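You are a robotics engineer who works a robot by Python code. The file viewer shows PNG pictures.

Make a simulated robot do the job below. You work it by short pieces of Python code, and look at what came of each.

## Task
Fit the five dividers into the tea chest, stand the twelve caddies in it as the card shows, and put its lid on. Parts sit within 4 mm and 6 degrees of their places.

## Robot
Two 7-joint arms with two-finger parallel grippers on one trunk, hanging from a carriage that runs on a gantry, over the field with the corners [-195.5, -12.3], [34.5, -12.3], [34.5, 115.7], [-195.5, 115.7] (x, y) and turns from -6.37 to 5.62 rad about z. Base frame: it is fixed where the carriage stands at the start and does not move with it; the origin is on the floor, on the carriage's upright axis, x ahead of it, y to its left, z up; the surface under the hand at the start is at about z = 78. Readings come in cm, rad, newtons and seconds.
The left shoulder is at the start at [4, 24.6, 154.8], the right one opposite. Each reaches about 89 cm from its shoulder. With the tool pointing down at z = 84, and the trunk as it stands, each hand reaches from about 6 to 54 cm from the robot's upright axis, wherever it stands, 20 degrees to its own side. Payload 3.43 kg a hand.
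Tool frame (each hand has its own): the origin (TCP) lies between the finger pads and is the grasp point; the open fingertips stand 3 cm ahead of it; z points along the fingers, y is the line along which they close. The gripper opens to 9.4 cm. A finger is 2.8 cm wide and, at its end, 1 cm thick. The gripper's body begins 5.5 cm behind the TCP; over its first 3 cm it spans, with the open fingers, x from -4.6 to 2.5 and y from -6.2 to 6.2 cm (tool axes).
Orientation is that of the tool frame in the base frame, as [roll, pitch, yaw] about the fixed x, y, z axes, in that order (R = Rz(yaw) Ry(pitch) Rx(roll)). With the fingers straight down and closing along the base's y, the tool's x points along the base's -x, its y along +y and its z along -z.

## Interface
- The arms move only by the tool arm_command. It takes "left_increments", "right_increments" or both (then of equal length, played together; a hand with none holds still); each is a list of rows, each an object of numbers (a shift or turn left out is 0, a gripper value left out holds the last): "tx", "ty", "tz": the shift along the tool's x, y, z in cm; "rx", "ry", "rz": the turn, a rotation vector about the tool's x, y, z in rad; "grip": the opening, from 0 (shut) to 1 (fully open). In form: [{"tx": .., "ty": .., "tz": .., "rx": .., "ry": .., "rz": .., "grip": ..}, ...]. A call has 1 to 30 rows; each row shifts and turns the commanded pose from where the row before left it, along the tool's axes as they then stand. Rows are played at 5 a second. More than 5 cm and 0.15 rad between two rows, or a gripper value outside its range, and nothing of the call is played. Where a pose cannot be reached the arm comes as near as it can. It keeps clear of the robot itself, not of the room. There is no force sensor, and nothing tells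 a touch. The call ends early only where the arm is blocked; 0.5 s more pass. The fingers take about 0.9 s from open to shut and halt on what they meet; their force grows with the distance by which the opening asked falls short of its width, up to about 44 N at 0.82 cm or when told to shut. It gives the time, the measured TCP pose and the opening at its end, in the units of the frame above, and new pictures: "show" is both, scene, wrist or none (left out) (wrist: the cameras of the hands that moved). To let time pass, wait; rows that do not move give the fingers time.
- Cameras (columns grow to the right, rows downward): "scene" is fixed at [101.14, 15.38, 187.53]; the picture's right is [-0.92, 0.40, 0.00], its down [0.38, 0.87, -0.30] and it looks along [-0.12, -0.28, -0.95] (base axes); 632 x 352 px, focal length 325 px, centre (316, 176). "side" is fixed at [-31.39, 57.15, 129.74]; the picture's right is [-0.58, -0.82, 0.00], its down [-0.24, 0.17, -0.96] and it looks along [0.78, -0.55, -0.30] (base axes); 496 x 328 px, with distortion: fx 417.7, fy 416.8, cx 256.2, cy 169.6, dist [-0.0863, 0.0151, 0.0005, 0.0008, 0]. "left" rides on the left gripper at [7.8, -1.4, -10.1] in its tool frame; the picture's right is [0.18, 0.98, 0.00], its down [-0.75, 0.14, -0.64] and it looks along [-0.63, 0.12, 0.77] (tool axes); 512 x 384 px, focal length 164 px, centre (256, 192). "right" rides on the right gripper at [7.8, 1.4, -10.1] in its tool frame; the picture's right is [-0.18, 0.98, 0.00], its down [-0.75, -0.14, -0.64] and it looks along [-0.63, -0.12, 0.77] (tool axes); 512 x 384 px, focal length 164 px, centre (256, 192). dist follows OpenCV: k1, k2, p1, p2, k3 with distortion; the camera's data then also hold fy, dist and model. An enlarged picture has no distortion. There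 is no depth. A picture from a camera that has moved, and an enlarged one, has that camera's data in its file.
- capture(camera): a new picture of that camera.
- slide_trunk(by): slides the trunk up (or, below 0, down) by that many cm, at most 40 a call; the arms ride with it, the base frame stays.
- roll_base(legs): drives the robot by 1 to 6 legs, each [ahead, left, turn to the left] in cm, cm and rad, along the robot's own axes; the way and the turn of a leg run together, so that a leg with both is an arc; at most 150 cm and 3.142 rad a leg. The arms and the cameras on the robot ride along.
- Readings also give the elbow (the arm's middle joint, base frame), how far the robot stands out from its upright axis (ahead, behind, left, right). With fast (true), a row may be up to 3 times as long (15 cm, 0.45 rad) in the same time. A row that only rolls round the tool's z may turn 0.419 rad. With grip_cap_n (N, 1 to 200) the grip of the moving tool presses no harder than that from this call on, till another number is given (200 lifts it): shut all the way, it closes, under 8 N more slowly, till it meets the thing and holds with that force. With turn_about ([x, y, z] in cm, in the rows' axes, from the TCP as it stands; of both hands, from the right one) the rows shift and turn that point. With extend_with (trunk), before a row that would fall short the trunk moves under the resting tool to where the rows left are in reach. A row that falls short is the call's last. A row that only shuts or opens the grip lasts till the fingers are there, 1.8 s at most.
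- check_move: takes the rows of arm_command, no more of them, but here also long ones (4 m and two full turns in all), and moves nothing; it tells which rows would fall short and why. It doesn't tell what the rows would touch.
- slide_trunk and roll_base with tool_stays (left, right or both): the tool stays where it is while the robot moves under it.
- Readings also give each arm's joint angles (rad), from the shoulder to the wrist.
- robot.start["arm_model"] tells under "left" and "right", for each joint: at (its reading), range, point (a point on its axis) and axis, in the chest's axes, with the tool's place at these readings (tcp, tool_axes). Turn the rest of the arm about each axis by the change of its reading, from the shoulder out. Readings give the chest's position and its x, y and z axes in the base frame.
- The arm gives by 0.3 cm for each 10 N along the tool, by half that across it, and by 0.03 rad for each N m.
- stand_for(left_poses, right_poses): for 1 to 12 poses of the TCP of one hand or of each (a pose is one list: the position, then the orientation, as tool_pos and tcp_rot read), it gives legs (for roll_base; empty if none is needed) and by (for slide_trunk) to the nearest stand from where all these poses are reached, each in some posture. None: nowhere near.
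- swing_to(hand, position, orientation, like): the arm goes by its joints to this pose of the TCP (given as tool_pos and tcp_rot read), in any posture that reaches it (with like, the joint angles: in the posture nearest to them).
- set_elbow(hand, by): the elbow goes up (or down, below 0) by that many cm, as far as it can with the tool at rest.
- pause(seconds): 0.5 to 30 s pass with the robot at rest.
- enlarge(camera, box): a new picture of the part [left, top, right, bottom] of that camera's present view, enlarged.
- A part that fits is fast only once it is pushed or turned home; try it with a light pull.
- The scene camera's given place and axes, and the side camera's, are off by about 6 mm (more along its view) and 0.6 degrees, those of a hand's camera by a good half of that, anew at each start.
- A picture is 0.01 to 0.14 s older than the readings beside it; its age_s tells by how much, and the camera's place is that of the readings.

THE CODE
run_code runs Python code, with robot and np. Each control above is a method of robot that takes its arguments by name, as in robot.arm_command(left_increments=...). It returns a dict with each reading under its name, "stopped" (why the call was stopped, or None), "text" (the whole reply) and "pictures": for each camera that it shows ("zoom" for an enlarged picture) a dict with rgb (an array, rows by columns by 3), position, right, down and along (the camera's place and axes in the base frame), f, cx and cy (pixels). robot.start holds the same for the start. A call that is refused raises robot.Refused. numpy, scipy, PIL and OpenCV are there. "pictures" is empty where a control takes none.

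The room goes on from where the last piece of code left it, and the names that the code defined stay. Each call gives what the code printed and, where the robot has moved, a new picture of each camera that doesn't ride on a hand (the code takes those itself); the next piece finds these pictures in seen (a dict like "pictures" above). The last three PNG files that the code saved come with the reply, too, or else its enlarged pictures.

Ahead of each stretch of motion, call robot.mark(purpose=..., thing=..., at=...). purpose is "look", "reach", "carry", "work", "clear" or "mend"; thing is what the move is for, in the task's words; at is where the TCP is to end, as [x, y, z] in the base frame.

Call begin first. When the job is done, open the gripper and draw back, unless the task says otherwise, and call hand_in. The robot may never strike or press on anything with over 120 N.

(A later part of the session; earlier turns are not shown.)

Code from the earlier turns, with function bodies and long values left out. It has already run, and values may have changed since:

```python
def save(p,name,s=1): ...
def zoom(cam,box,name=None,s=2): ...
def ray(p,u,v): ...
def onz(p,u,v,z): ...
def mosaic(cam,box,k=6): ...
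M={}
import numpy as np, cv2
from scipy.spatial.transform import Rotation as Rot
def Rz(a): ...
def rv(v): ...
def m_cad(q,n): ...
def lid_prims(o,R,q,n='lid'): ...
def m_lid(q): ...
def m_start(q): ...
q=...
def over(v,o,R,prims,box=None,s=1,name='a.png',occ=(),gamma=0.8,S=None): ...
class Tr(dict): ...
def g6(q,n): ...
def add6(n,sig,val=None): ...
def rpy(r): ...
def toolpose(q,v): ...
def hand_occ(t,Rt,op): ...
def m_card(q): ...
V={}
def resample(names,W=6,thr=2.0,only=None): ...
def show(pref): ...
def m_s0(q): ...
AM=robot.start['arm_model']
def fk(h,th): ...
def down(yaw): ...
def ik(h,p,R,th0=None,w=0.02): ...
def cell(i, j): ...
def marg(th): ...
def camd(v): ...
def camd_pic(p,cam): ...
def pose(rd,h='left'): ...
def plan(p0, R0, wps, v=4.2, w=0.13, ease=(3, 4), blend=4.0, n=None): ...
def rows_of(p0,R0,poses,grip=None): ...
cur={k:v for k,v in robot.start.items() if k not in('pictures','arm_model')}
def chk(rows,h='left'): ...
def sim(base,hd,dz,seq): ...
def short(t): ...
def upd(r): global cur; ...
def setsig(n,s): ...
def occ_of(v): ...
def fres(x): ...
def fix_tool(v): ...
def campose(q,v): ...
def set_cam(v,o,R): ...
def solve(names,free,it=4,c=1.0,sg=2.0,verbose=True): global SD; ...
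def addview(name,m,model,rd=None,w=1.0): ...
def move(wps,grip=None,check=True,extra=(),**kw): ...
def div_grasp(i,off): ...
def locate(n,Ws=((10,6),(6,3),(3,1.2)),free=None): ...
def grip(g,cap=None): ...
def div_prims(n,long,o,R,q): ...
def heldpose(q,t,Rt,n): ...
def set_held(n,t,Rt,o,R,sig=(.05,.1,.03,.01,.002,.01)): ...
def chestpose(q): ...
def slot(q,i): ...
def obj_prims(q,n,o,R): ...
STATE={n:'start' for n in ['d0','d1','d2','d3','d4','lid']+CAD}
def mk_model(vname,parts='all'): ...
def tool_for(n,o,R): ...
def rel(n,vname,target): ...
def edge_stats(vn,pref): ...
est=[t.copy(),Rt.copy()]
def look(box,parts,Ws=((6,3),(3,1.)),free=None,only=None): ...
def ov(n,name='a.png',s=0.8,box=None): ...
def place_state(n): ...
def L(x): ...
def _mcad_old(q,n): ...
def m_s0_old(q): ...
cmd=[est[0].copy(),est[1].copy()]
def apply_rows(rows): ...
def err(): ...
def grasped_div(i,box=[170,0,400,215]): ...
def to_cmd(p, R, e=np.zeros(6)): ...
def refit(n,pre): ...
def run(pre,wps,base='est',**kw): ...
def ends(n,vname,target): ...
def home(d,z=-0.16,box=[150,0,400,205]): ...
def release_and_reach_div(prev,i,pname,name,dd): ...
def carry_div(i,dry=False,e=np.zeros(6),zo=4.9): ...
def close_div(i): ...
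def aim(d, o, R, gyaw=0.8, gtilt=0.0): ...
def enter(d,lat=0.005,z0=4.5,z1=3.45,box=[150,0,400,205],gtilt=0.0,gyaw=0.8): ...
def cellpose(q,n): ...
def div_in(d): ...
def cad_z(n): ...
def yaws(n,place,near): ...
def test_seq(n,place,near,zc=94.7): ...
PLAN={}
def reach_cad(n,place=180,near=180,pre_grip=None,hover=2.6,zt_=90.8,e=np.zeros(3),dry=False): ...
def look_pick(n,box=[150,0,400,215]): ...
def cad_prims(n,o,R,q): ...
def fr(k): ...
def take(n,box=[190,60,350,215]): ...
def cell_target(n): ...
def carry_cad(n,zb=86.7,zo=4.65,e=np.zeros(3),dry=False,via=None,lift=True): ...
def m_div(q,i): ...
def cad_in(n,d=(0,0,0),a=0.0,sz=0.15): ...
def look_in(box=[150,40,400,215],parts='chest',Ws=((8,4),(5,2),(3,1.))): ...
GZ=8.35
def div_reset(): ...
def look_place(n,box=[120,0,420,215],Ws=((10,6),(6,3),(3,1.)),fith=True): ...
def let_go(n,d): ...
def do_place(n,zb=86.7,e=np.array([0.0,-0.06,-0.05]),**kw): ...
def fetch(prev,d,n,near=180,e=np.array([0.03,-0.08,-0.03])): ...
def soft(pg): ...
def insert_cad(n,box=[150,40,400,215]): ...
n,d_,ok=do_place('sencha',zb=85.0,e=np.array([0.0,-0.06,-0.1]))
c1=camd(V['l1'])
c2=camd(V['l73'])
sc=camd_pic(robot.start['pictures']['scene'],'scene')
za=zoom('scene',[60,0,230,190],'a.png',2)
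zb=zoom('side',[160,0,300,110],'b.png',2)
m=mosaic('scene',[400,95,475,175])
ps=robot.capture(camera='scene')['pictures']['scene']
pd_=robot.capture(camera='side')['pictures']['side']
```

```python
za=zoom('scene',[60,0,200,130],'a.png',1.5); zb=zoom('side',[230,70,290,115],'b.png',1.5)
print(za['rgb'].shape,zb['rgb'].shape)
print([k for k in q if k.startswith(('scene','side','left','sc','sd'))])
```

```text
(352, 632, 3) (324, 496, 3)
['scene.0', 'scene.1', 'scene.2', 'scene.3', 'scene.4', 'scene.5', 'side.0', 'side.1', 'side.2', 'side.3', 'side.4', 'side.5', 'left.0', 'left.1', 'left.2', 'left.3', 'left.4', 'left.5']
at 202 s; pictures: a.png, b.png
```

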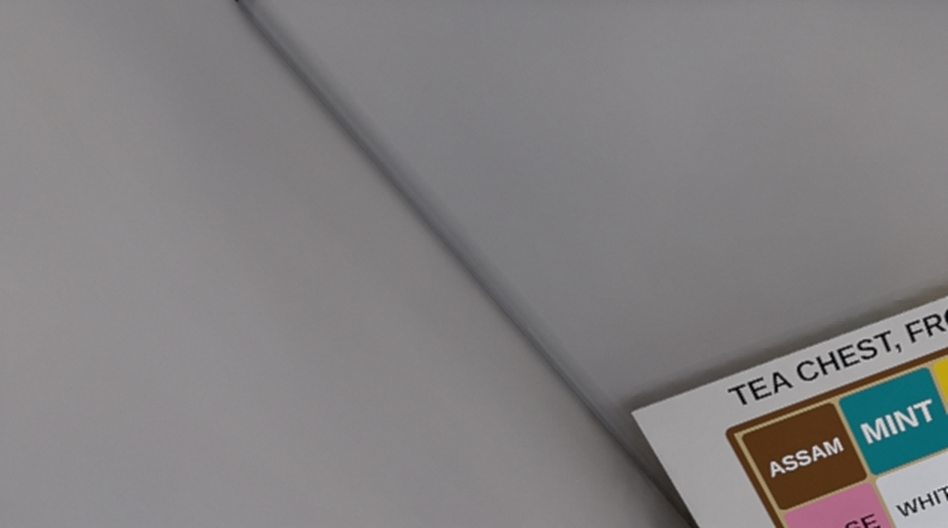

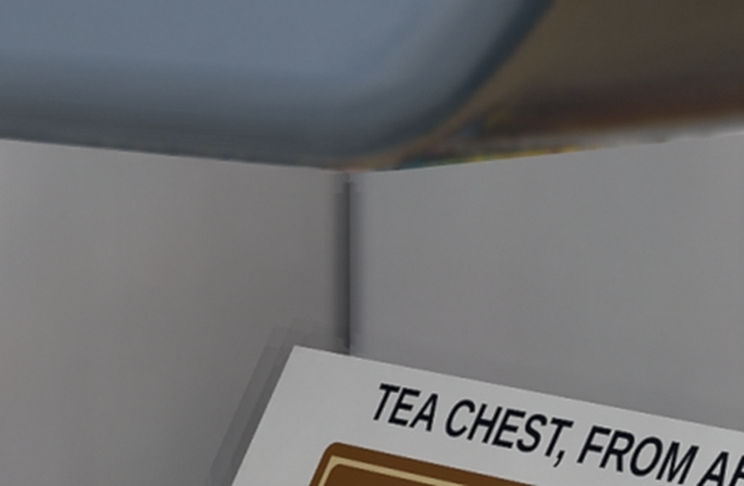

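```python
A_=camd_pic(za,'scene'); B_=camd_pic(zb,'side')
ob,db=ray(B_,347/1.5,270/1.5)
for uv in [(238,0),(420,216),(670,500)]:
    oa,da=ray(A_,uv[0]/1.5,uv[1]/1.5)
    s=np.linalg.solve(np.c_[da[:2],-db[:2]],(ob-oa)[:2]); print(oa+s[0]*da)
```

```text
[124.227 -52.924 137.161]
[124.576 -53.171 121.229]
[124.442 -53.076  84.1  ]
at 202 s; pictures: none, as the robot has not moved
```

```python
TIP=np.array([0.7,0,3.0]); TH=5.45
def tiltR(y,th): return down(y)@rv([0,-np.radians(th),0])
def capP(n): return np.array([q[n+'.x'],q[n+'.y'],cad_z(n)+TH])
TILT={}
def reach_tilt(n,th=20,hover=2.3,zt_=91.3,e=np.zeros(3),dry=False):
    y,yp=yaws(n,180,180); PLAN[n]=(180,180); TILT[n]=th; R=tiltR(y,th); g=capP(n)-R@TIP; hv=g+[0,0,hover]-e
    if not dry: robot.mark(purpose='reach',thing=n+' caddy',at=L(g))
    d=hv[:2]-cmd[0][:2]; Ld=np.linalg.norm(d)
    wps=[(np.r_[cmd[0][:2],zt_],cmd[1]),(np.r_[hv[:2]-d/Ld*3,zt_],R),(hv,R)]
    if dry:
        PS=plan(cmd[0],cmd[1],wps+[(g,R)],blend=[3.0,2.5,.1],ease=(2,4),w=0.145); print(len(PS),chk(rows_of(cmd[0],cmd[1],PS)[:30]))
    run([],wps,base='cmd',blend=[3.0,2.5],ease=(2,4),w=0.145,dry=dry)
    return g,R
def take_tilt(n,box=[190,60,350,215]):
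    y,yp=yaws(n,*PLAN[n]); a=Rot.from_matrix(tiltR(y,TILT[n])@est[1].T).as_rotvec(); Rt=rv(a*[0,0,1 if abs(a[2])>0.015 else 0])@est[1]
    pg=capP(n)-Rt@TIP
    run([],[(pg+[0,0,1.3],Rt),(pg,Rt)],v=1.3,ease=(0,1),check=True,blend=0.3,post=[{'grip':0}])
    assert 2.75<cur['left_opening']<3.3,cur['left_opening']
    e0=[est[0].copy(),est[1].copy()]
    k=int(np.round((np.arctan2(e0[1][1,0],e0[1][0,0])-q[n+'.a'])/(np.pi/2)))
    o=np.array([q[n+'.x'],q[n+'.y'],cad_z(n)]); R=Rz(q[n+'.a']+k*np.pi/2)
    STATE[n]='held'; set_held(n,e0[0],e0[1],o,R,sig=(.1,.1,.08,.012,.01,.03)); exp_=g6(q,'h'+n)
    nm=look(box,'tray',Ws=((10,6),(6,3),(3,1.)),free=lambda k:k.startswith('h'+n+'.'))
    print('expected',exp_); show('h'+n); return nm
g_,R_=reach_tilt('berry',20,dry=True); print(g_,R_)
Rc=np.array(cur['chest axes']).T; pc=np.array(cur['chest position'])
for n,th in [('berry',20),('smoky',20),('smoky',25),('smoky',28),('smoky',30)]:
    y,yp=yaws(n,180,180); R=tiltR(y,th); g=capP(n)-R@TIP
    th_,res=ik('left',Rc.T@(g-pc),Rc.T@R,[0.5,0.8,0,0.8,0,-1,0.5]); t,Rr,pts,_=fk('left',th_); print(n,th,g.round(2),th_.round(2),round(res,3),'wrist',(Rc@pts[5]+pc).round(1),'elbow',(Rc@pts[3]+pc).round(1))
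```

```text
20 every row is in reach
[[ 53.   -8.5  88.4]
 [ 54.2  -8.6  91. ]
 [ 58.3  -8.8  91.3]
 [ 62.4  -9.   91.3]
 [ 66.6  -9.2  91.3]
 [ 70.7  -9.4  91.3]
 [ 74.9  -9.7  91.3]
 [ 79.   -9.9  91.3]
 [ 83.2 -10.1  91.3]
 [ 87.3 -10.3  91.3]
 [ 91.5 -10.5  91.3]
 [ 95.6 -10.7  91.3]
 [ 99.7 -11.   91.3]
 [103.9 -11.2  91.3]
 [108.  -11.4  91.3]
 [111.7 -11.6  91.2]
 [114.1 -11.7  90.4]
 [115.4 -11.8  89.6]
 [115.8 -11.8  89.3]]
[115.833 -11.811  86.985] [[-0.929  0.148  0.338]
 [ 0.139  0.989 -0.051]
 [-0.342  0.    -0.94 ]]
berry 20 [115.83 -11.81  86.99] [ 0.24  0.48  0.76  0.97 -0.07 -1.16  0.48] 0.0 wrist [109.4 -10.8 104.8] elbow [ 78.5   7.  111.2]
smoky 20 [117.05 -19.11  86.99] [ 0.57  0.64  0.36  0.49 -0.05 -1.04  0.89] 0.0 wrist [110.6 -19.6 104.8] elbow [ 83.2   0.1 117.9]
smoky 25 [116.79 -19.13  86.94] [ 0.47  0.62  0.31  0.62 -0.03 -1.03  0.97] 0.0 wrist [108.8 -19.8 104.2] elbow [ 82.2   1.9 116. ]
smoky 28 [116.63 -19.14  86.9 ] [ 0.42  0.62  0.26  0.68 -0.02 -1.02  1.03] 0.0 wrist [107.7 -19.9 103.7] elbow [ 81.9   2.8 115.3]
smoky 30 [116.53 -19.15  86.87] [ 0.4   0.62  0.22  0.71 -0.01 -1.02  1.07] 0.0 wrist [107.1 -19.9 103.3] elbow [ 81.8   3.4 114.9]
at 202 s; pictures: scene, side
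```

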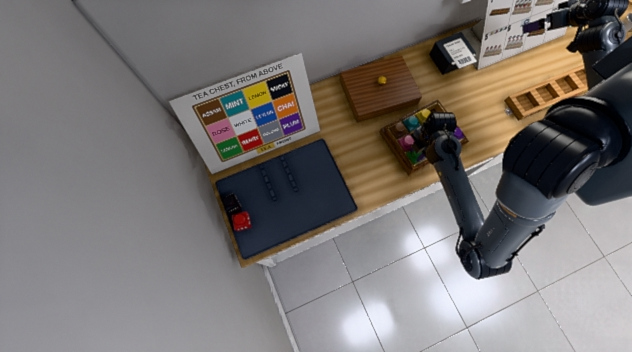

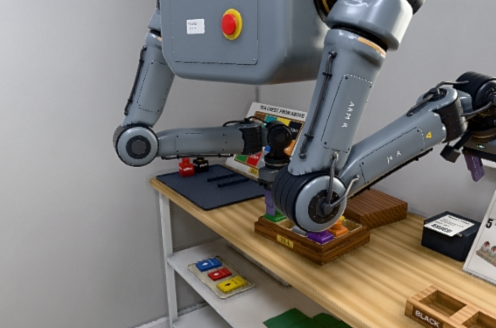

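```python
let_go('sencha',d_)
g_,R_=reach_tilt('berry',20,e=np.array([0.03,-0.08,-0.03]))
nm=look_pick('berry'); ov(nm,'c.png',s=0.55)
print('target',capP('berry')-est[1]@TIP,'est',est[0])
pl=robot.capture(camera='left')['pictures']['left']; save(pl,'a.png',2)
```

```text
t 202.6 open 4.44 None
rows 19 t 206.9 stopped None read-target [ 0.147 -0.029  0.065] [-0.001 -0.002 -0.001] open 4.44 j [0.188, 0.538, 0.728, 1.031, -0.297, -1.206, 0.737] chest z 138.81
{'l83': (479, 0.55)}
vision-target [0.036 0.064 0.072] [-0.001 -0.003 -0.001]  vision-reading [-0.159  0.129  0.036 -0.001 -0.    -0.001]
{'l83': (471, 0.38)}
berry moved by [ 0.025 -0.041  0.001] sd [np.float64(0.012), np.float64(0.01), np.float64(0.003)] samples 290 med 0.29 hand-caddy [-0.333  0.188] err [ 0.086  0.013  0.044  0.001 -0.002 -0.   ]
target [115.854 -11.854  86.985] est [115.89  -11.718  89.36 ]
at 207 s; pictures: scene, side, c.png, a.png
```

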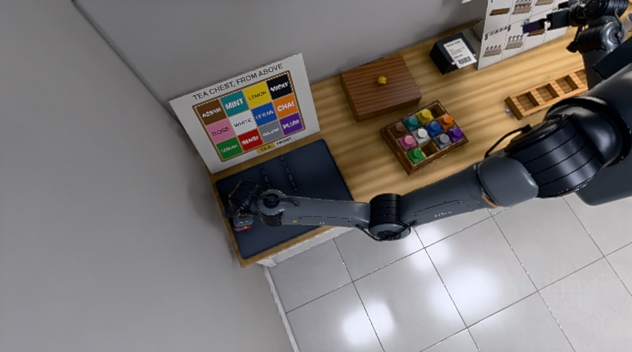

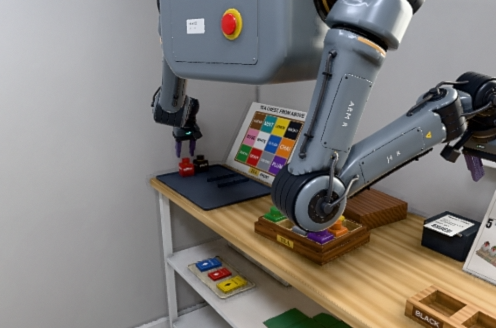

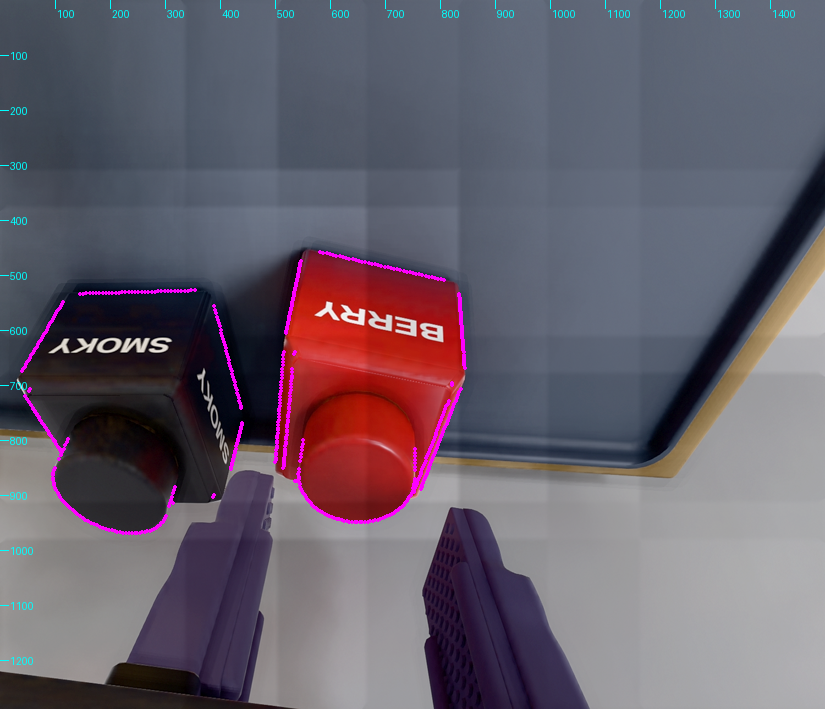

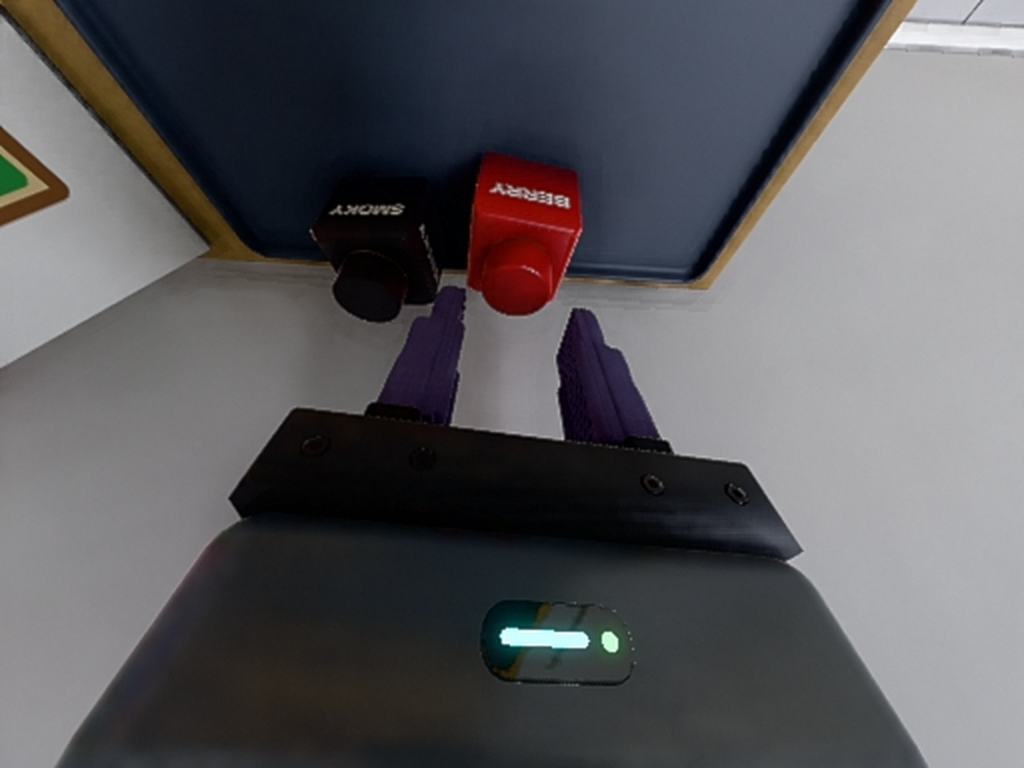

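```python
nm=take_tilt('berry'); ov(nm,'c.png',s=0.6)
o,R=cell_target('berry'); print(tool_for('berry',o,R))
carry_cad('berry',dry=True,e=np.array([0,-0.08,-0.08]))
```

```text
rows 4 t 208.7 stopped None read-target [-0.064  0.004  0.005] [-0.002 -0.    -0.001] open 3.07 j [0.201, 0.546, 0.691, 0.948, -0.264, -1.134, 0.731] chest z 138.81
{'l84': (263, 0.17)}
vision-target [-0.043  0.054  0.016] [-0.001 -0.     0.   ]  vision-reading [-0.001  0.017  0.036 -0.    -0.     0.   ]
expected [ 2.571 -0.006  8.119  0.001  0.351 -0.001]
hberry.0=2.547(0.007)  hberry.1=-0.015(0.011)  hberry.2=8.151(0.013)  hberry.3=0.001(0.003)  hberry.4=0.352(0.004)  hberry.5=0.001(0.003)
(array([47.18 , -9.127, 87.597]), array([[-0.935, -0.088,  0.343],
       [-0.083,  0.996,  0.031],
       [-0.344,  0.001, -0.939]]))
Traceback (most recent call last):
  File "code91", line 4, in <module>
    carry_cad('berry',dry=True,e=np.array([0,-0.08,-0.08]))
    ~~~~~~~~~^^^^^^^^^^^^^^^^^^^^^^^^^^^^^^^^^^^^^^^^^^^^^^
  File "code63", line 8, in carry_cad
    run([],wps,base='cmd',blend=([2.5] if lift else [])+([8] if via is not None else [])+[1.5],ease=(3,5),w=0.145,dry=dry)
    ~~~^^^^^^^^^^^^^^^^^^^^^^^^^^^^^^^^^^^^^^^^^^^^^^^^^^^^^^^^^^^^^^^^^^^^^^^^^^^^^^^^^^^^^^^^^^^^^^^^^^^^^^^^^^^^^^^^^^^
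  File "code42", line 7, in run
    try: return _run(pre,wps,**kw)
                ~~~~^^^^^^^^^^^^^^
  File "code40", line 30, in run
    if 'every row' not in tx: raise RuntimeError(tx)
                              ^^^^^^^^^^^^^^^^^^^^^^
RuntimeError: left hand would fall short: row 18, 19, 20 (row 18: joint 6 at its end (1 is at the shoulder); short by 2.0 cm and 0.0 rad; another posture of the arm reaches the last pose; with extend_with the robot looks for a place from which the rows are in reach)
at 209 s; pictures: scene, side, c.png
```

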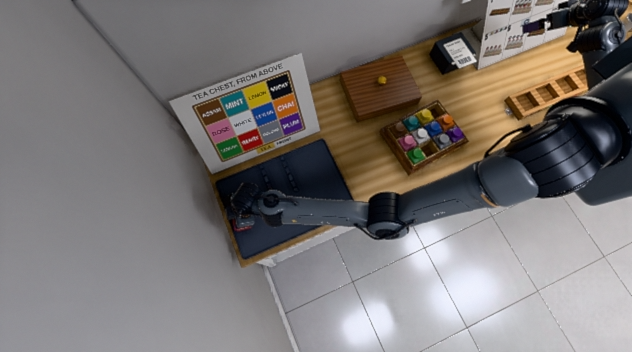

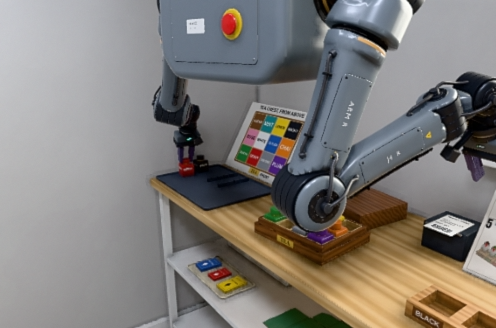

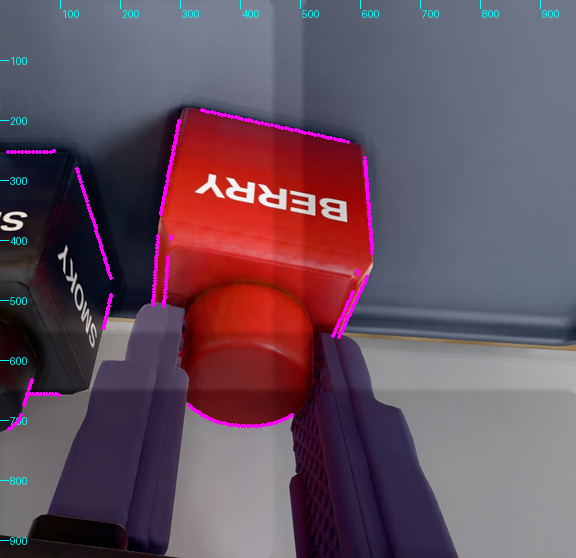

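```python
PLAN['berry']=(90,180)
o,R=cell_target('berry'); pg,Rg=tool_for('berry',o,R); print(pg,Rg)
carry_cad('berry',dry=True,e=np.array([0,-0.08,-0.08]))
for dz in (0,7.3):
    th_,res=ik('left',Rc.T@(pg+[0,0,dz]-pc),Rc.T@Rg,[-0.4,0.2,-0.3,2.1,-.2,-1.4,0.5]); t,Rr,pts,_=fk('left',th_); print(th_.round(2),round(res,3),'wrist',(Rc@pts[5]+pc).round(1),'elbow',(Rc@pts[3]+pc).round(1))
print(AM['left']['range'])
```

```text
[47.566 -8.683 87.597] [[-0.083  0.996  0.031]
 [ 0.935  0.088 -0.343]
 [-0.344  0.001 -0.939]]
[[115.8 -11.9  87.6]
 [115.8 -11.9  89.7]
 [115.7 -11.9  93. ]
 [112.6 -11.7  94.9]
 [108.5 -11.5  94.9]
 [104.4 -11.3  94.9]
 [100.4 -11.1  94.9]
 [ 96.3 -10.9  94.9]
 [ 92.3 -10.7  94.9]
 [ 88.2 -10.5  94.9]
 [ 84.1 -10.4  94.9]
 [ 80.1 -10.2  94.9]
 [ 76.  -10.   94.9]
 [ 72.   -9.8  94.9]
 [ 67.9  -9.6  94.9]
 [ 63.8  -9.4  94.9]
 [ 59.8  -9.2  94.9]
 [ 55.7  -9.   94.9]
 [ 52.1  -8.8  94.9]
 [ 49.2  -8.7  94.9]
 [ 47.6  -8.6  94. ]
 [ 47.6  -8.6  92.7]
 [ 47.6  -8.6  92.3]]
[ 0.32  0.73 -1.51  2.15 -0.1  -1.4   1.54] 0.0 wrist [ 47.   -2.2 105.4] elbow [ 81.    7.7 112.9]
[ 0.    0.68 -1.07  2.35 -0.32 -1.58  1.42] 0.0 wrist [ 47.   -2.2 112.7] elbow [ 78.7  14.6 110.7]
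[[-1.15192, 2.96706], [-0.40143, 2.56563], [-2.56563, 2.56563], [0.03491, 2.51327], [-1.46608, 1.46608], [-2.00713, 2.00713], [-3.00197, 3.00197]]
at 209 s; pictures: scene, side
```

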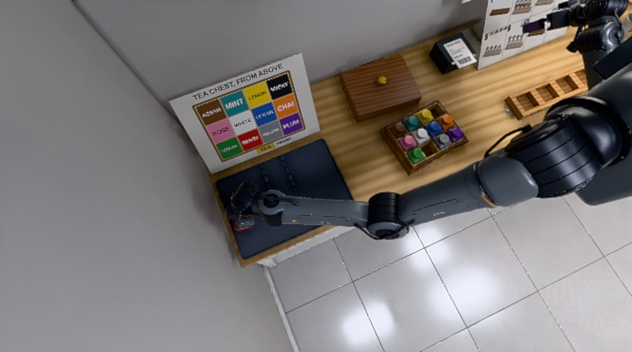

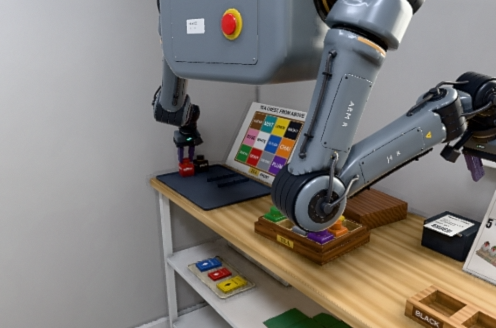

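```python
carry_cad('berry',zb=87.1,e=np.array([0.0,-0.05,-0.05]))
nm,(d,a)=look_place('berry'); ov(nm,'a.png',s=0.55)
print(np.median(np.abs(V[nm]['r'])), g6(q,'v'+nm))
```

```text
rows 23 t 214.5 stopped None read-target [0.074 0.003 0.003] [ 0.002  0.001 -0.002] open 3.07 j [0.089, 0.705, -1.166, 2.283, -0.337, -1.51, 1.522] chest z 138.8
{'l85': (1466, 0.66)}
vision-target [-0.015 -0.046  0.06 ] [ 0.003  0.001 -0.001]  vision-reading [-0.07  -0.02   0.021  0.002  0.     0.   ]
{'l85': (1396, 0.2)}
hberry.0=2.529(0.007)  hberry.1=-0.013(0.011)  hberry.2=8.126(0.013)  hberry.3=0.000(0.003)  hberry.4=0.354(0.004)  hberry.5=0.001(0.003)
berry offset in slot frame [ 0.012 -0.005  4.762] turn [ 0.    -0.004 -0.001]
err [ 0.011 -0.05   0.033  0.002  0.001 -0.   ]
0.19880589229154816 [-0.044 -0.023 -0.005  0.     0.     0.001]
at 215 s; pictures: scene, side, a.png
```

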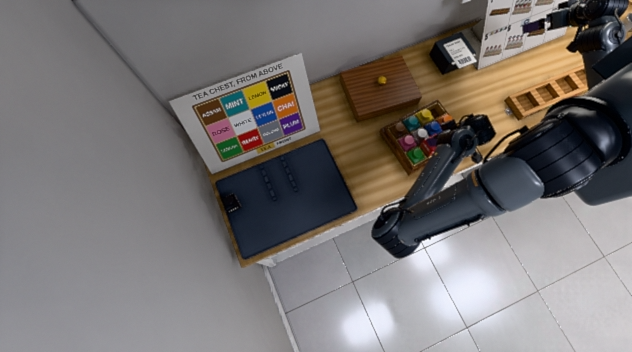

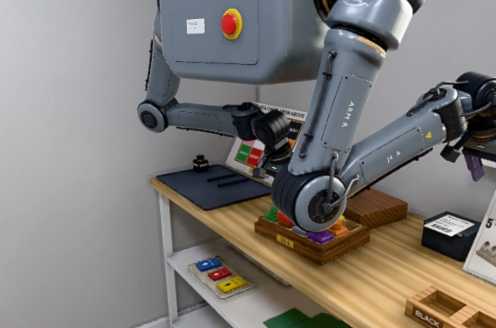

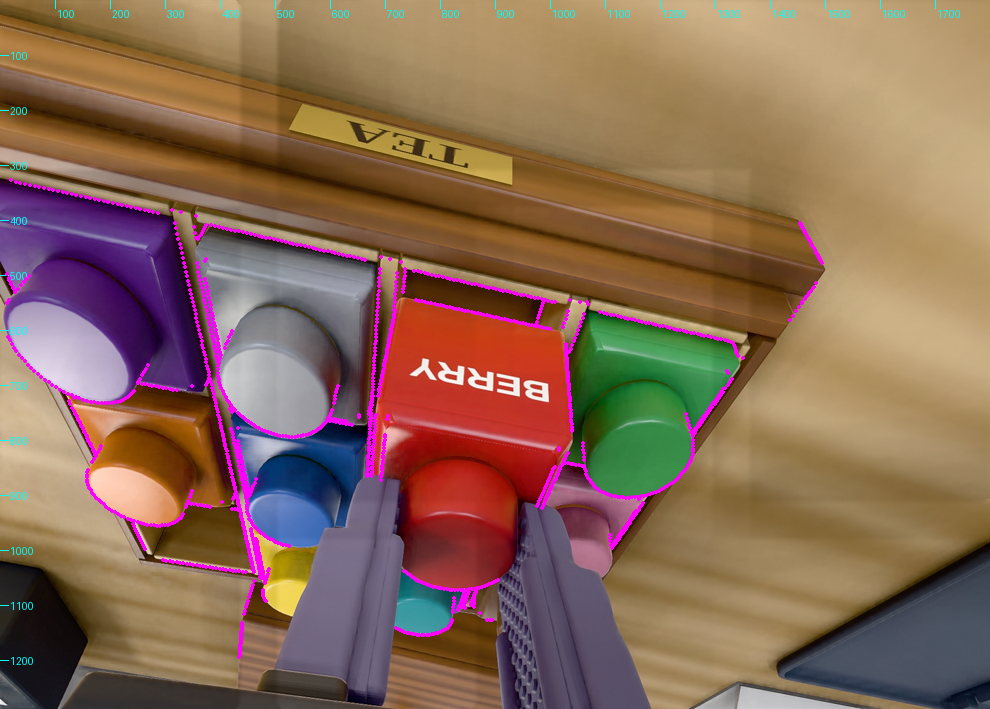

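```python
nm,(d_,a_),ok=insert_cad('berry'); ov(nm,'b.png',s=0.55); print(ok)
```

```text
rows 5 t 216.0 stopped None read-target [ 0.056 -0.071 -0.008] [ 0.    -0.001 -0.002] open 3.07 j [0.168, 0.719, -1.258, 2.236, -0.344, -1.468, 1.599] chest z 138.8
{'l86': (1324, 0.24)}
vision-target [ 0.046  0.004 -0.015] [ 0.    -0.001  0.   ]  vision-reading [ 0.026  0.114 -0.008  0.     0.     0.   ]
{'l86': (1286, 0.15)}
berry offset in slot frame [ 0.008 -0.05   3.038] turn [-0.001 -0.005 -0.   ]
err [ 0.046 -0.044  0.021  0.003 -0.     0.   ]
rows 5 t 217.2 stopped None read-target [ 0.016 -0.067  0.161] [-0.003 -0.001 -0.001] open 3.07 j [0.33, 0.723, -1.463, 2.149, -0.305, -1.393, 1.712] chest z 138.8
{'l87': (1094, 0.25)}
vision-target [ 0.017 -0.016  0.077] [-0.001 -0.     0.001]  vision-reading [ 0.024  0.046 -0.018  0.001  0.001  0.001]
{'l87': (1077, 0.15)}
berry offset in slot frame [-0.021 -0.031  0.027] turn [-0.001 -0.003  0.   ]
err [ 0.052 -0.045  0.107  0.001 -0.001  0.001]
True
at 217 s; pictures: scene, side, b.png
```

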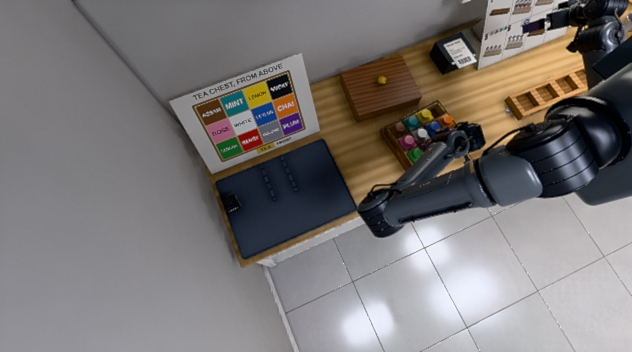

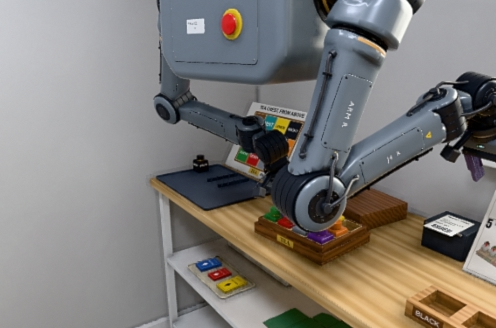

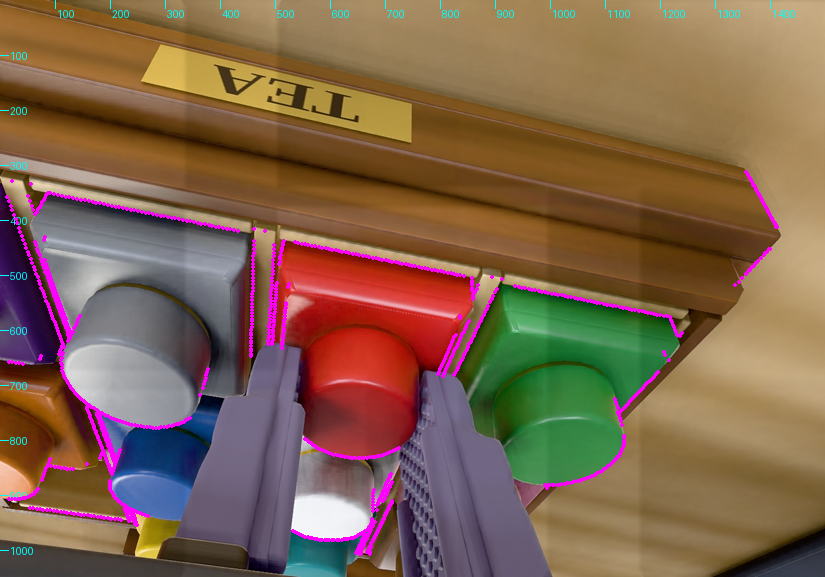

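```python
TIP=np.array([0.8,0,3.0]); TH=5.47
g_,R_=reach_tilt('smoky',24,dry=True)
PLAN['smoky']=(90,180); o,R=cell_target('smoky'); Rp=tiltR(q['ch.a']+np.pi/2,24); pp=o+[0,0,TH]-Rp@TIP; print(pp)
poses=[(np.r_[cmd[0][:2],91.3],cmd[1]),(np.r_[g_[:2],91.3],R_),(g_,R_),(np.r_[g_[:2],95.2],R_),(np.r_[pp[:2],95.2],Rp),(pp,Rp)]
print(chk(rows_of(cmd[0],cmd[1],poses)))
```

```text
22 every row is in reach
[[ 47.5  -8.7  88.5]
 [ 48.7  -8.8  91. ]
 [ 52.7  -9.4  91.3]
 [ 56.8 -10.   91.3]
 [ 60.8 -10.7  91.3]
 [ 64.9 -11.3  91.3]
 [ 68.9 -11.9  91.3]
 [ 72.9 -12.5  91.3]
 [ 77.  -13.1  91.3]
 [ 81.  -13.7  91.3]
 [ 85.1 -14.3  91.3]
 [ 89.1 -14.9  91.3]
 [ 93.2 -15.5  91.3]
 [ 97.2 -16.1  91.3]
 [101.2 -16.8  91.3]
 [105.3 -17.4  91.3]
 [109.3 -18.   91.3]
 [112.9 -18.5  91.2]
 [115.2 -18.9  90.4]
 [116.5 -19.1  89.6]
 [116.9 -19.1  89.3]]
[ 37.568 -20.514  87.603]
every row is in reach
at 217 s; pictures: scene, side
```

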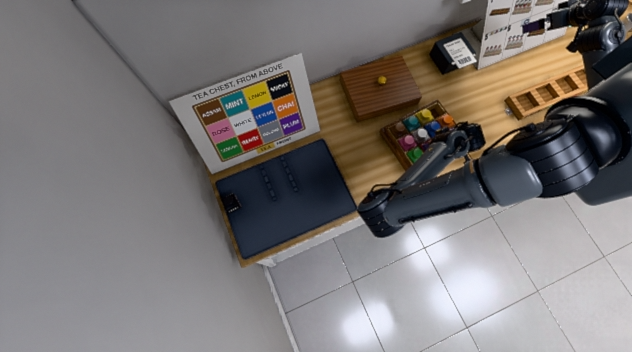

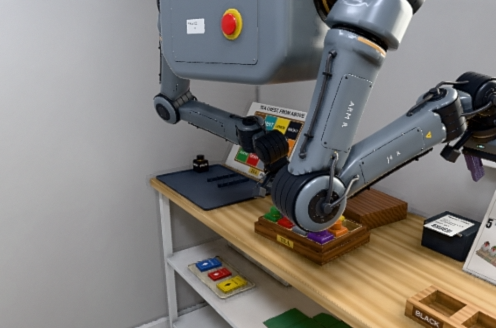

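```python
let_go('berry',d_)
g_,R_=reach_tilt('smoky',24,zt_=92.3,e=np.array([0.07,0.0,0.03]))
nm=look_pick('smoky'); ov(nm,'c.png',s=0.55)
print('target',capP('smoky')-est[1]@TIP,'est',est[0])
```

```text
t 218.0 open 4.45 None
rows 21 t 222.8 stopped None read-target [ 0.178 -0.023  0.007] [-0.001 -0.     0.   ] open 4.45 j [0.443, 0.62, 0.36, 0.719, -0.054, -1.121, 0.956] chest z 139.0
{'l88': (300, 1.31)}
vision-target [0.109 0.012 0.063] [-0.002 -0.002  0.003]  vision-reading [-0.115  0.037  0.016 -0.001 -0.002  0.001]
{'l88': (251, 0.55)}
smoky moved by [ 0.063 -0.056 -0.022] sd [np.float64(0.052), np.float64(0.05), np.float64(0.004)] samples 251 med 0.55 hand-caddy [-0.396 -0.009] err [ 0.224 -0.024  0.022 -0.002 -0.001  0.001]
target [116.992 -19.169  87.012] est [117.086 -19.141  89.305]
at 223 s; pictures: scene, side, c.png
```

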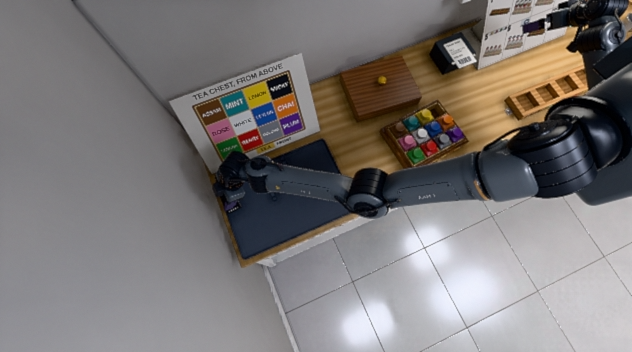

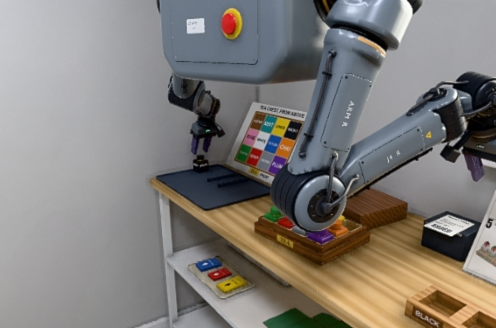

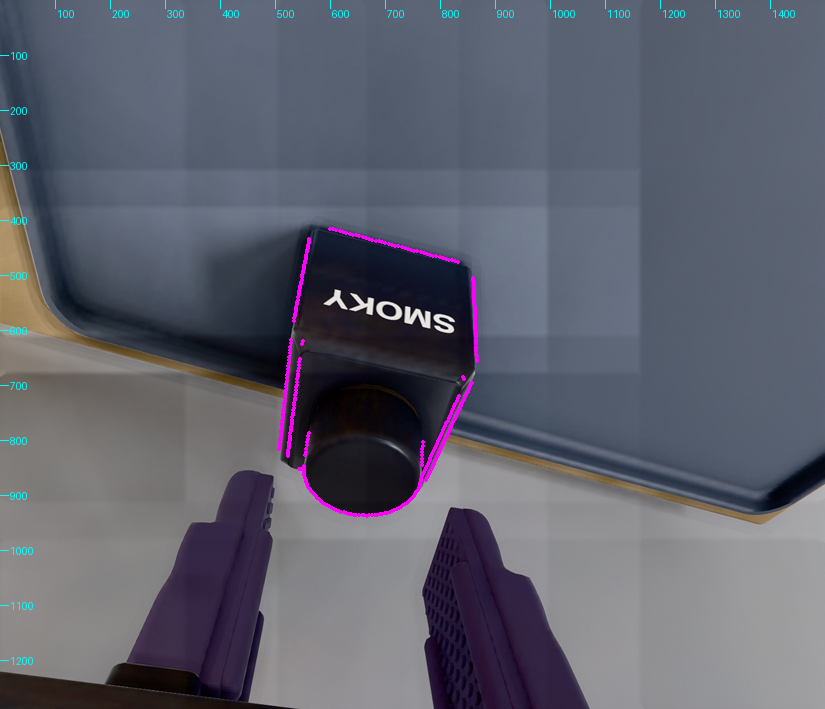

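```python
M['s_end']=mosaic('scene',[330,40,480,180]); save(M['s_end'],'a.png',1)
nm=take_tilt('smoky'); ov(nm,'c.png',s=0.6)
PLAN['smoky']=(90,180)
carry_cad('smoky',zb=87.3,dry=True)
```

```text
rows 4 t 224.8 stopped None read-target [-0.181  0.058  0.078] [0.002 0.002 0.001] open 3.04 j [0.48, 0.62, 0.328, 0.611, -0.047, -1.033, 0.941] chest z 139.0
{'l89': (217, 0.88)}
vision-target [-0.126  0.009  0.092] [0.002 0.001 0.002]  vision-reading [ 0.  0.  0. -0.  0.  0.]
expected [ 3.029  0.009  7.995 -0.002  0.42   0.   ]
hsmoky.0=3.070(0.013)  hsmoky.1=0.014(0.023)  hsmoky.2=8.041(0.020)  hsmoky.3=-0.005(0.005)  hsmoky.4=0.430(0.008)  hsmoky.5=-0.004(0.005)
[[116.8 -19.1  87.7]
 [116.8 -19.1  89.7]
 [116.8 -19.1  93.1]
 [114.  -19.2  95.3]
 [110.  -19.2  95.3]
 [106.  -19.3  95.3]
 [101.9 -19.4  95.3]
 [ 97.9 -19.4  95.3]
 [ 93.8 -19.5  95.3]
 [ 89.8 -19.6  95.3]
 [ 85.7 -19.6  95.3]
 [ 81.7 -19.7  95.3]
 [ 77.6 -19.8  95.3]
 [ 73.6 -19.8  95.3]
 [ 69.5 -19.9  95.3]
 [ 65.5 -20.   95.3]
 [ 61.4 -20.   95.3]
 [ 57.4 -20.1  95.3]
 [ 53.3 -20.2  95.3]
 [ 49.3 -20.2  95.3]
 [ 45.2 -20.3  95.3]
 [ 41.6 -20.4  95.3]
 [ 38.8 -20.4  95.3]
 [ 37.6 -20.4  93.9]
 [ 37.6 -20.4  92.7]
 [ 37.6 -20.4  92.3]]
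at 225 s; pictures: scene, side, a.png, c.png
```

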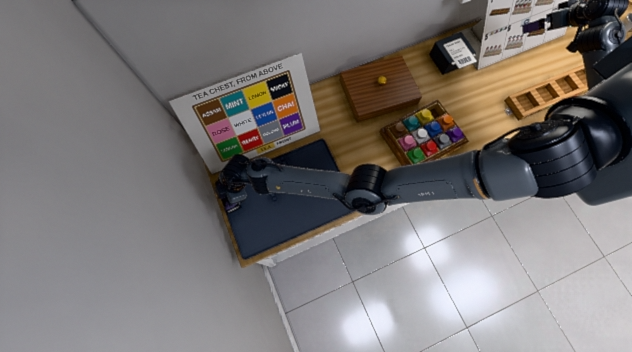

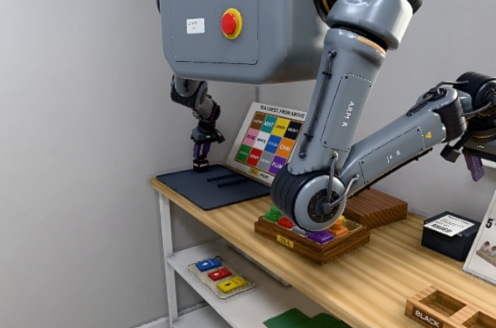

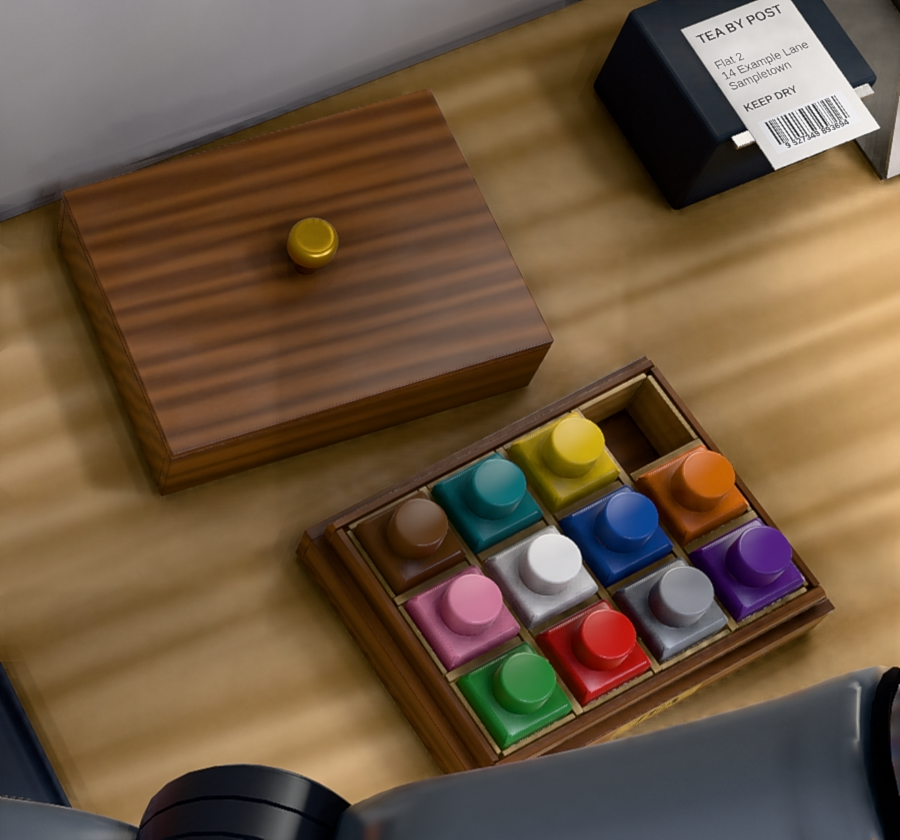

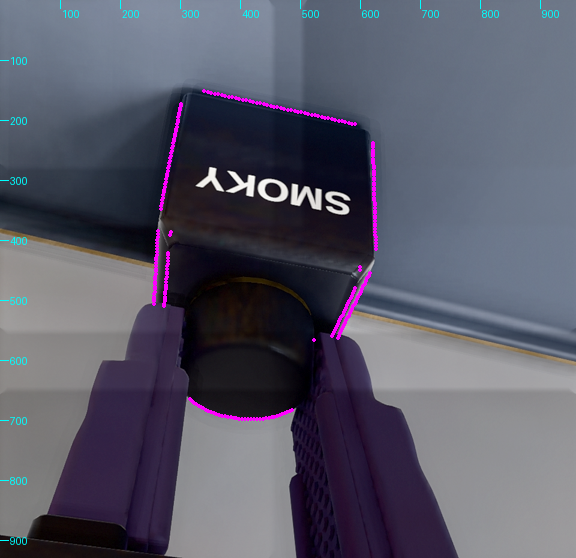

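```python
carry_cad('smoky',zb=87.3,e=np.array([0.0,-0.05,-0.02]))
nm,(d,a)=look_place('smoky'); ov(nm,'a.png',s=0.55)
print(np.median(np.abs(V[nm]['r'])), g6(q,'v'+nm))
```

```text
rows 26 t 230.4 stopped None read-target [-0.019 -0.152 -0.106] [ 0.006  0.    -0.   ] open 3.04 j [0.278, 0.3, -1.136, 1.922, -0.454, -1.552, 1.529] chest z 138.96
{'l90': (1649, 0.77)}
vision-target [ 0.05  -0.048 -0.066] [ 0.006  0.    -0.001]  vision-reading [ 0.005  0.086  0.098  0.    -0.    -0.001]
{'l90': (1638, 0.21)}
hsmoky.0=2.949(0.010)  hsmoky.1=0.012(0.012)  hsmoky.2=8.158(0.015)  hsmoky.3=-0.002(0.003)  hsmoky.4=0.416(0.006)  hsmoky.5=0.003(0.004)
smoky offset in slot frame [-0.125 -0.05   4.537] turn [ 0.002  0.008 -0.007]
err [ 0.054 -0.061 -0.073  0.005  0.001 -0.   ]
0.2132958535534821 [ 0.009  0.074  0.091 -0.     0.     0.   ]
at 230 s; pictures: scene, side, a.png
```

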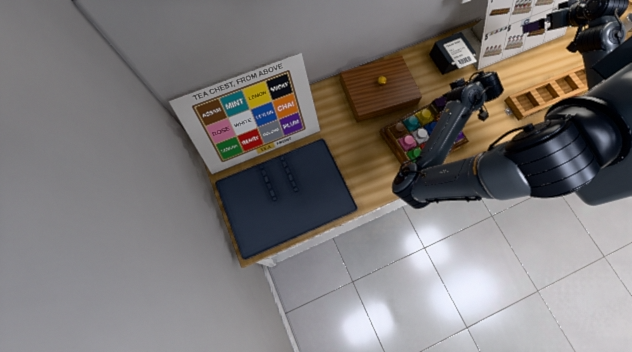

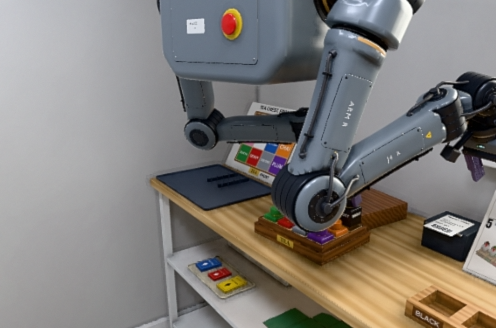

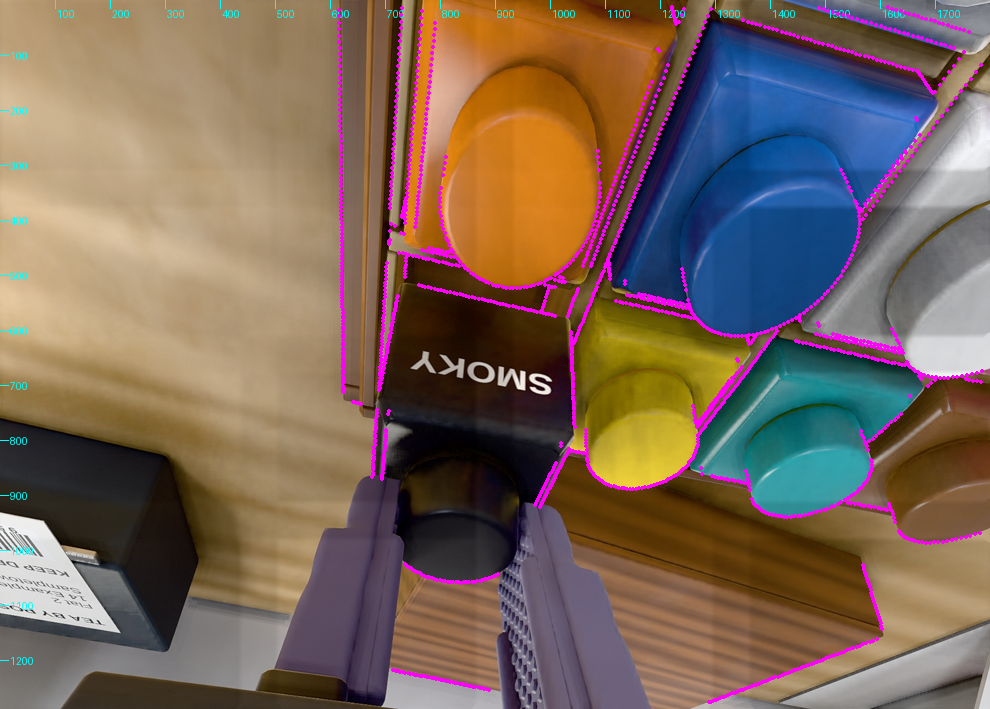

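```python
def patch(m,x0,y0,x1,y1,s=984):
    xs=np.arange(x0,x1,1/s); ys=np.arange(y0,y1,1/s); X,Y=np.meshgrid(xs*m['f']+m['cx'],ys*m['f']+m['cy'])
    return cv2.remap(m['rgb'],X.astype(np.float32),Y.astype(np.float32),cv2.INTER_LINEAR)
A=patch(M['l89'],-.2,-.7,.35,-.02); B=patch(M['l90'],-.2,-.7,.35,-.02)
gm=lambda im:(255*(im/255.)**0.5).astype(np.uint8)
save(np.hstack([gm(A),gm(B)]),'a.png',1)
ga,gb=[cv2.cvtColor(i,cv2.COLOR_RGB2GRAY).astype(np.float32) for i in(A,B)]
ys,xs=np.nonzero(ga[150:350,130:420]>150); y0,y1,x0,x1=ys.min()+150-6,ys.max()+150+6,xs.min()+130-6,xs.max()+130+6
Wm=np.array([[1,0,x0],[0,1,y0]],np.float32); cc,Wm=cv2.findTransformECC(ga[y0:y1,x0:x1],gb,Wm,cv2.MOTION_EUCLIDEAN); print(cc,Wm,x0,y0)
```

```text
0.9468578044411922 [[  1.     -0.    123.756]
 [  0.      1.    171.233]] 124 171
at 230 s; pictures: a.png
```

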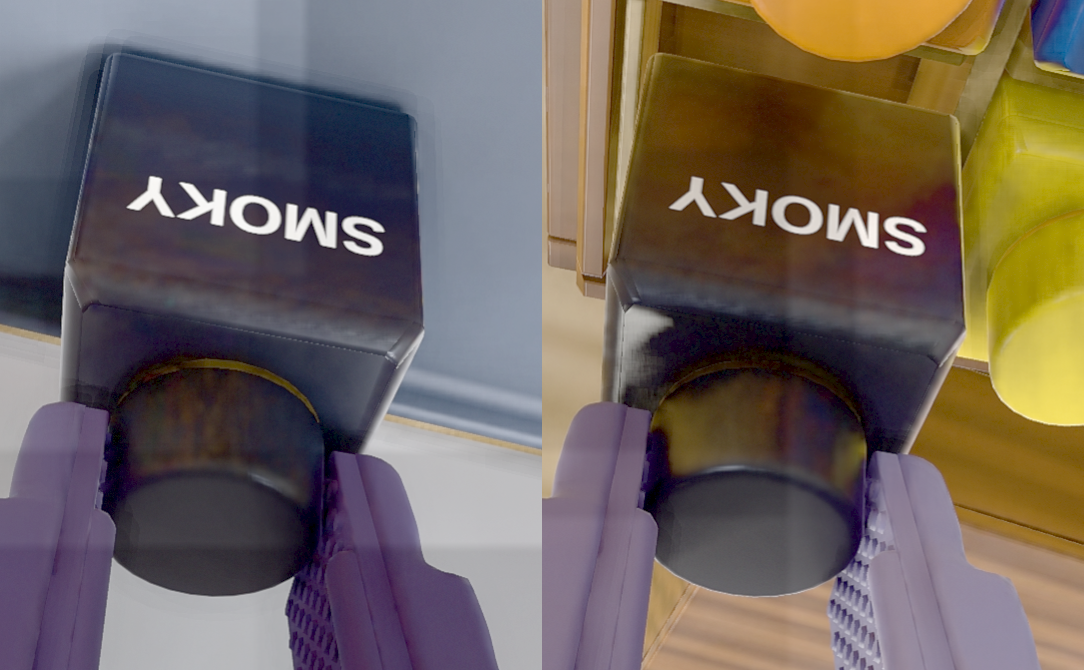

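```python
keep=M['l90']['rgb'].copy(); M['l90']['rgb'][:]=gm(keep)
try: ov('l90','a.png',s=2.2,box=[640,440,1120,1080])
finally: M['l90']['rgb'][:]=keep
```

```text
at 230 s; pictures: a.png
```

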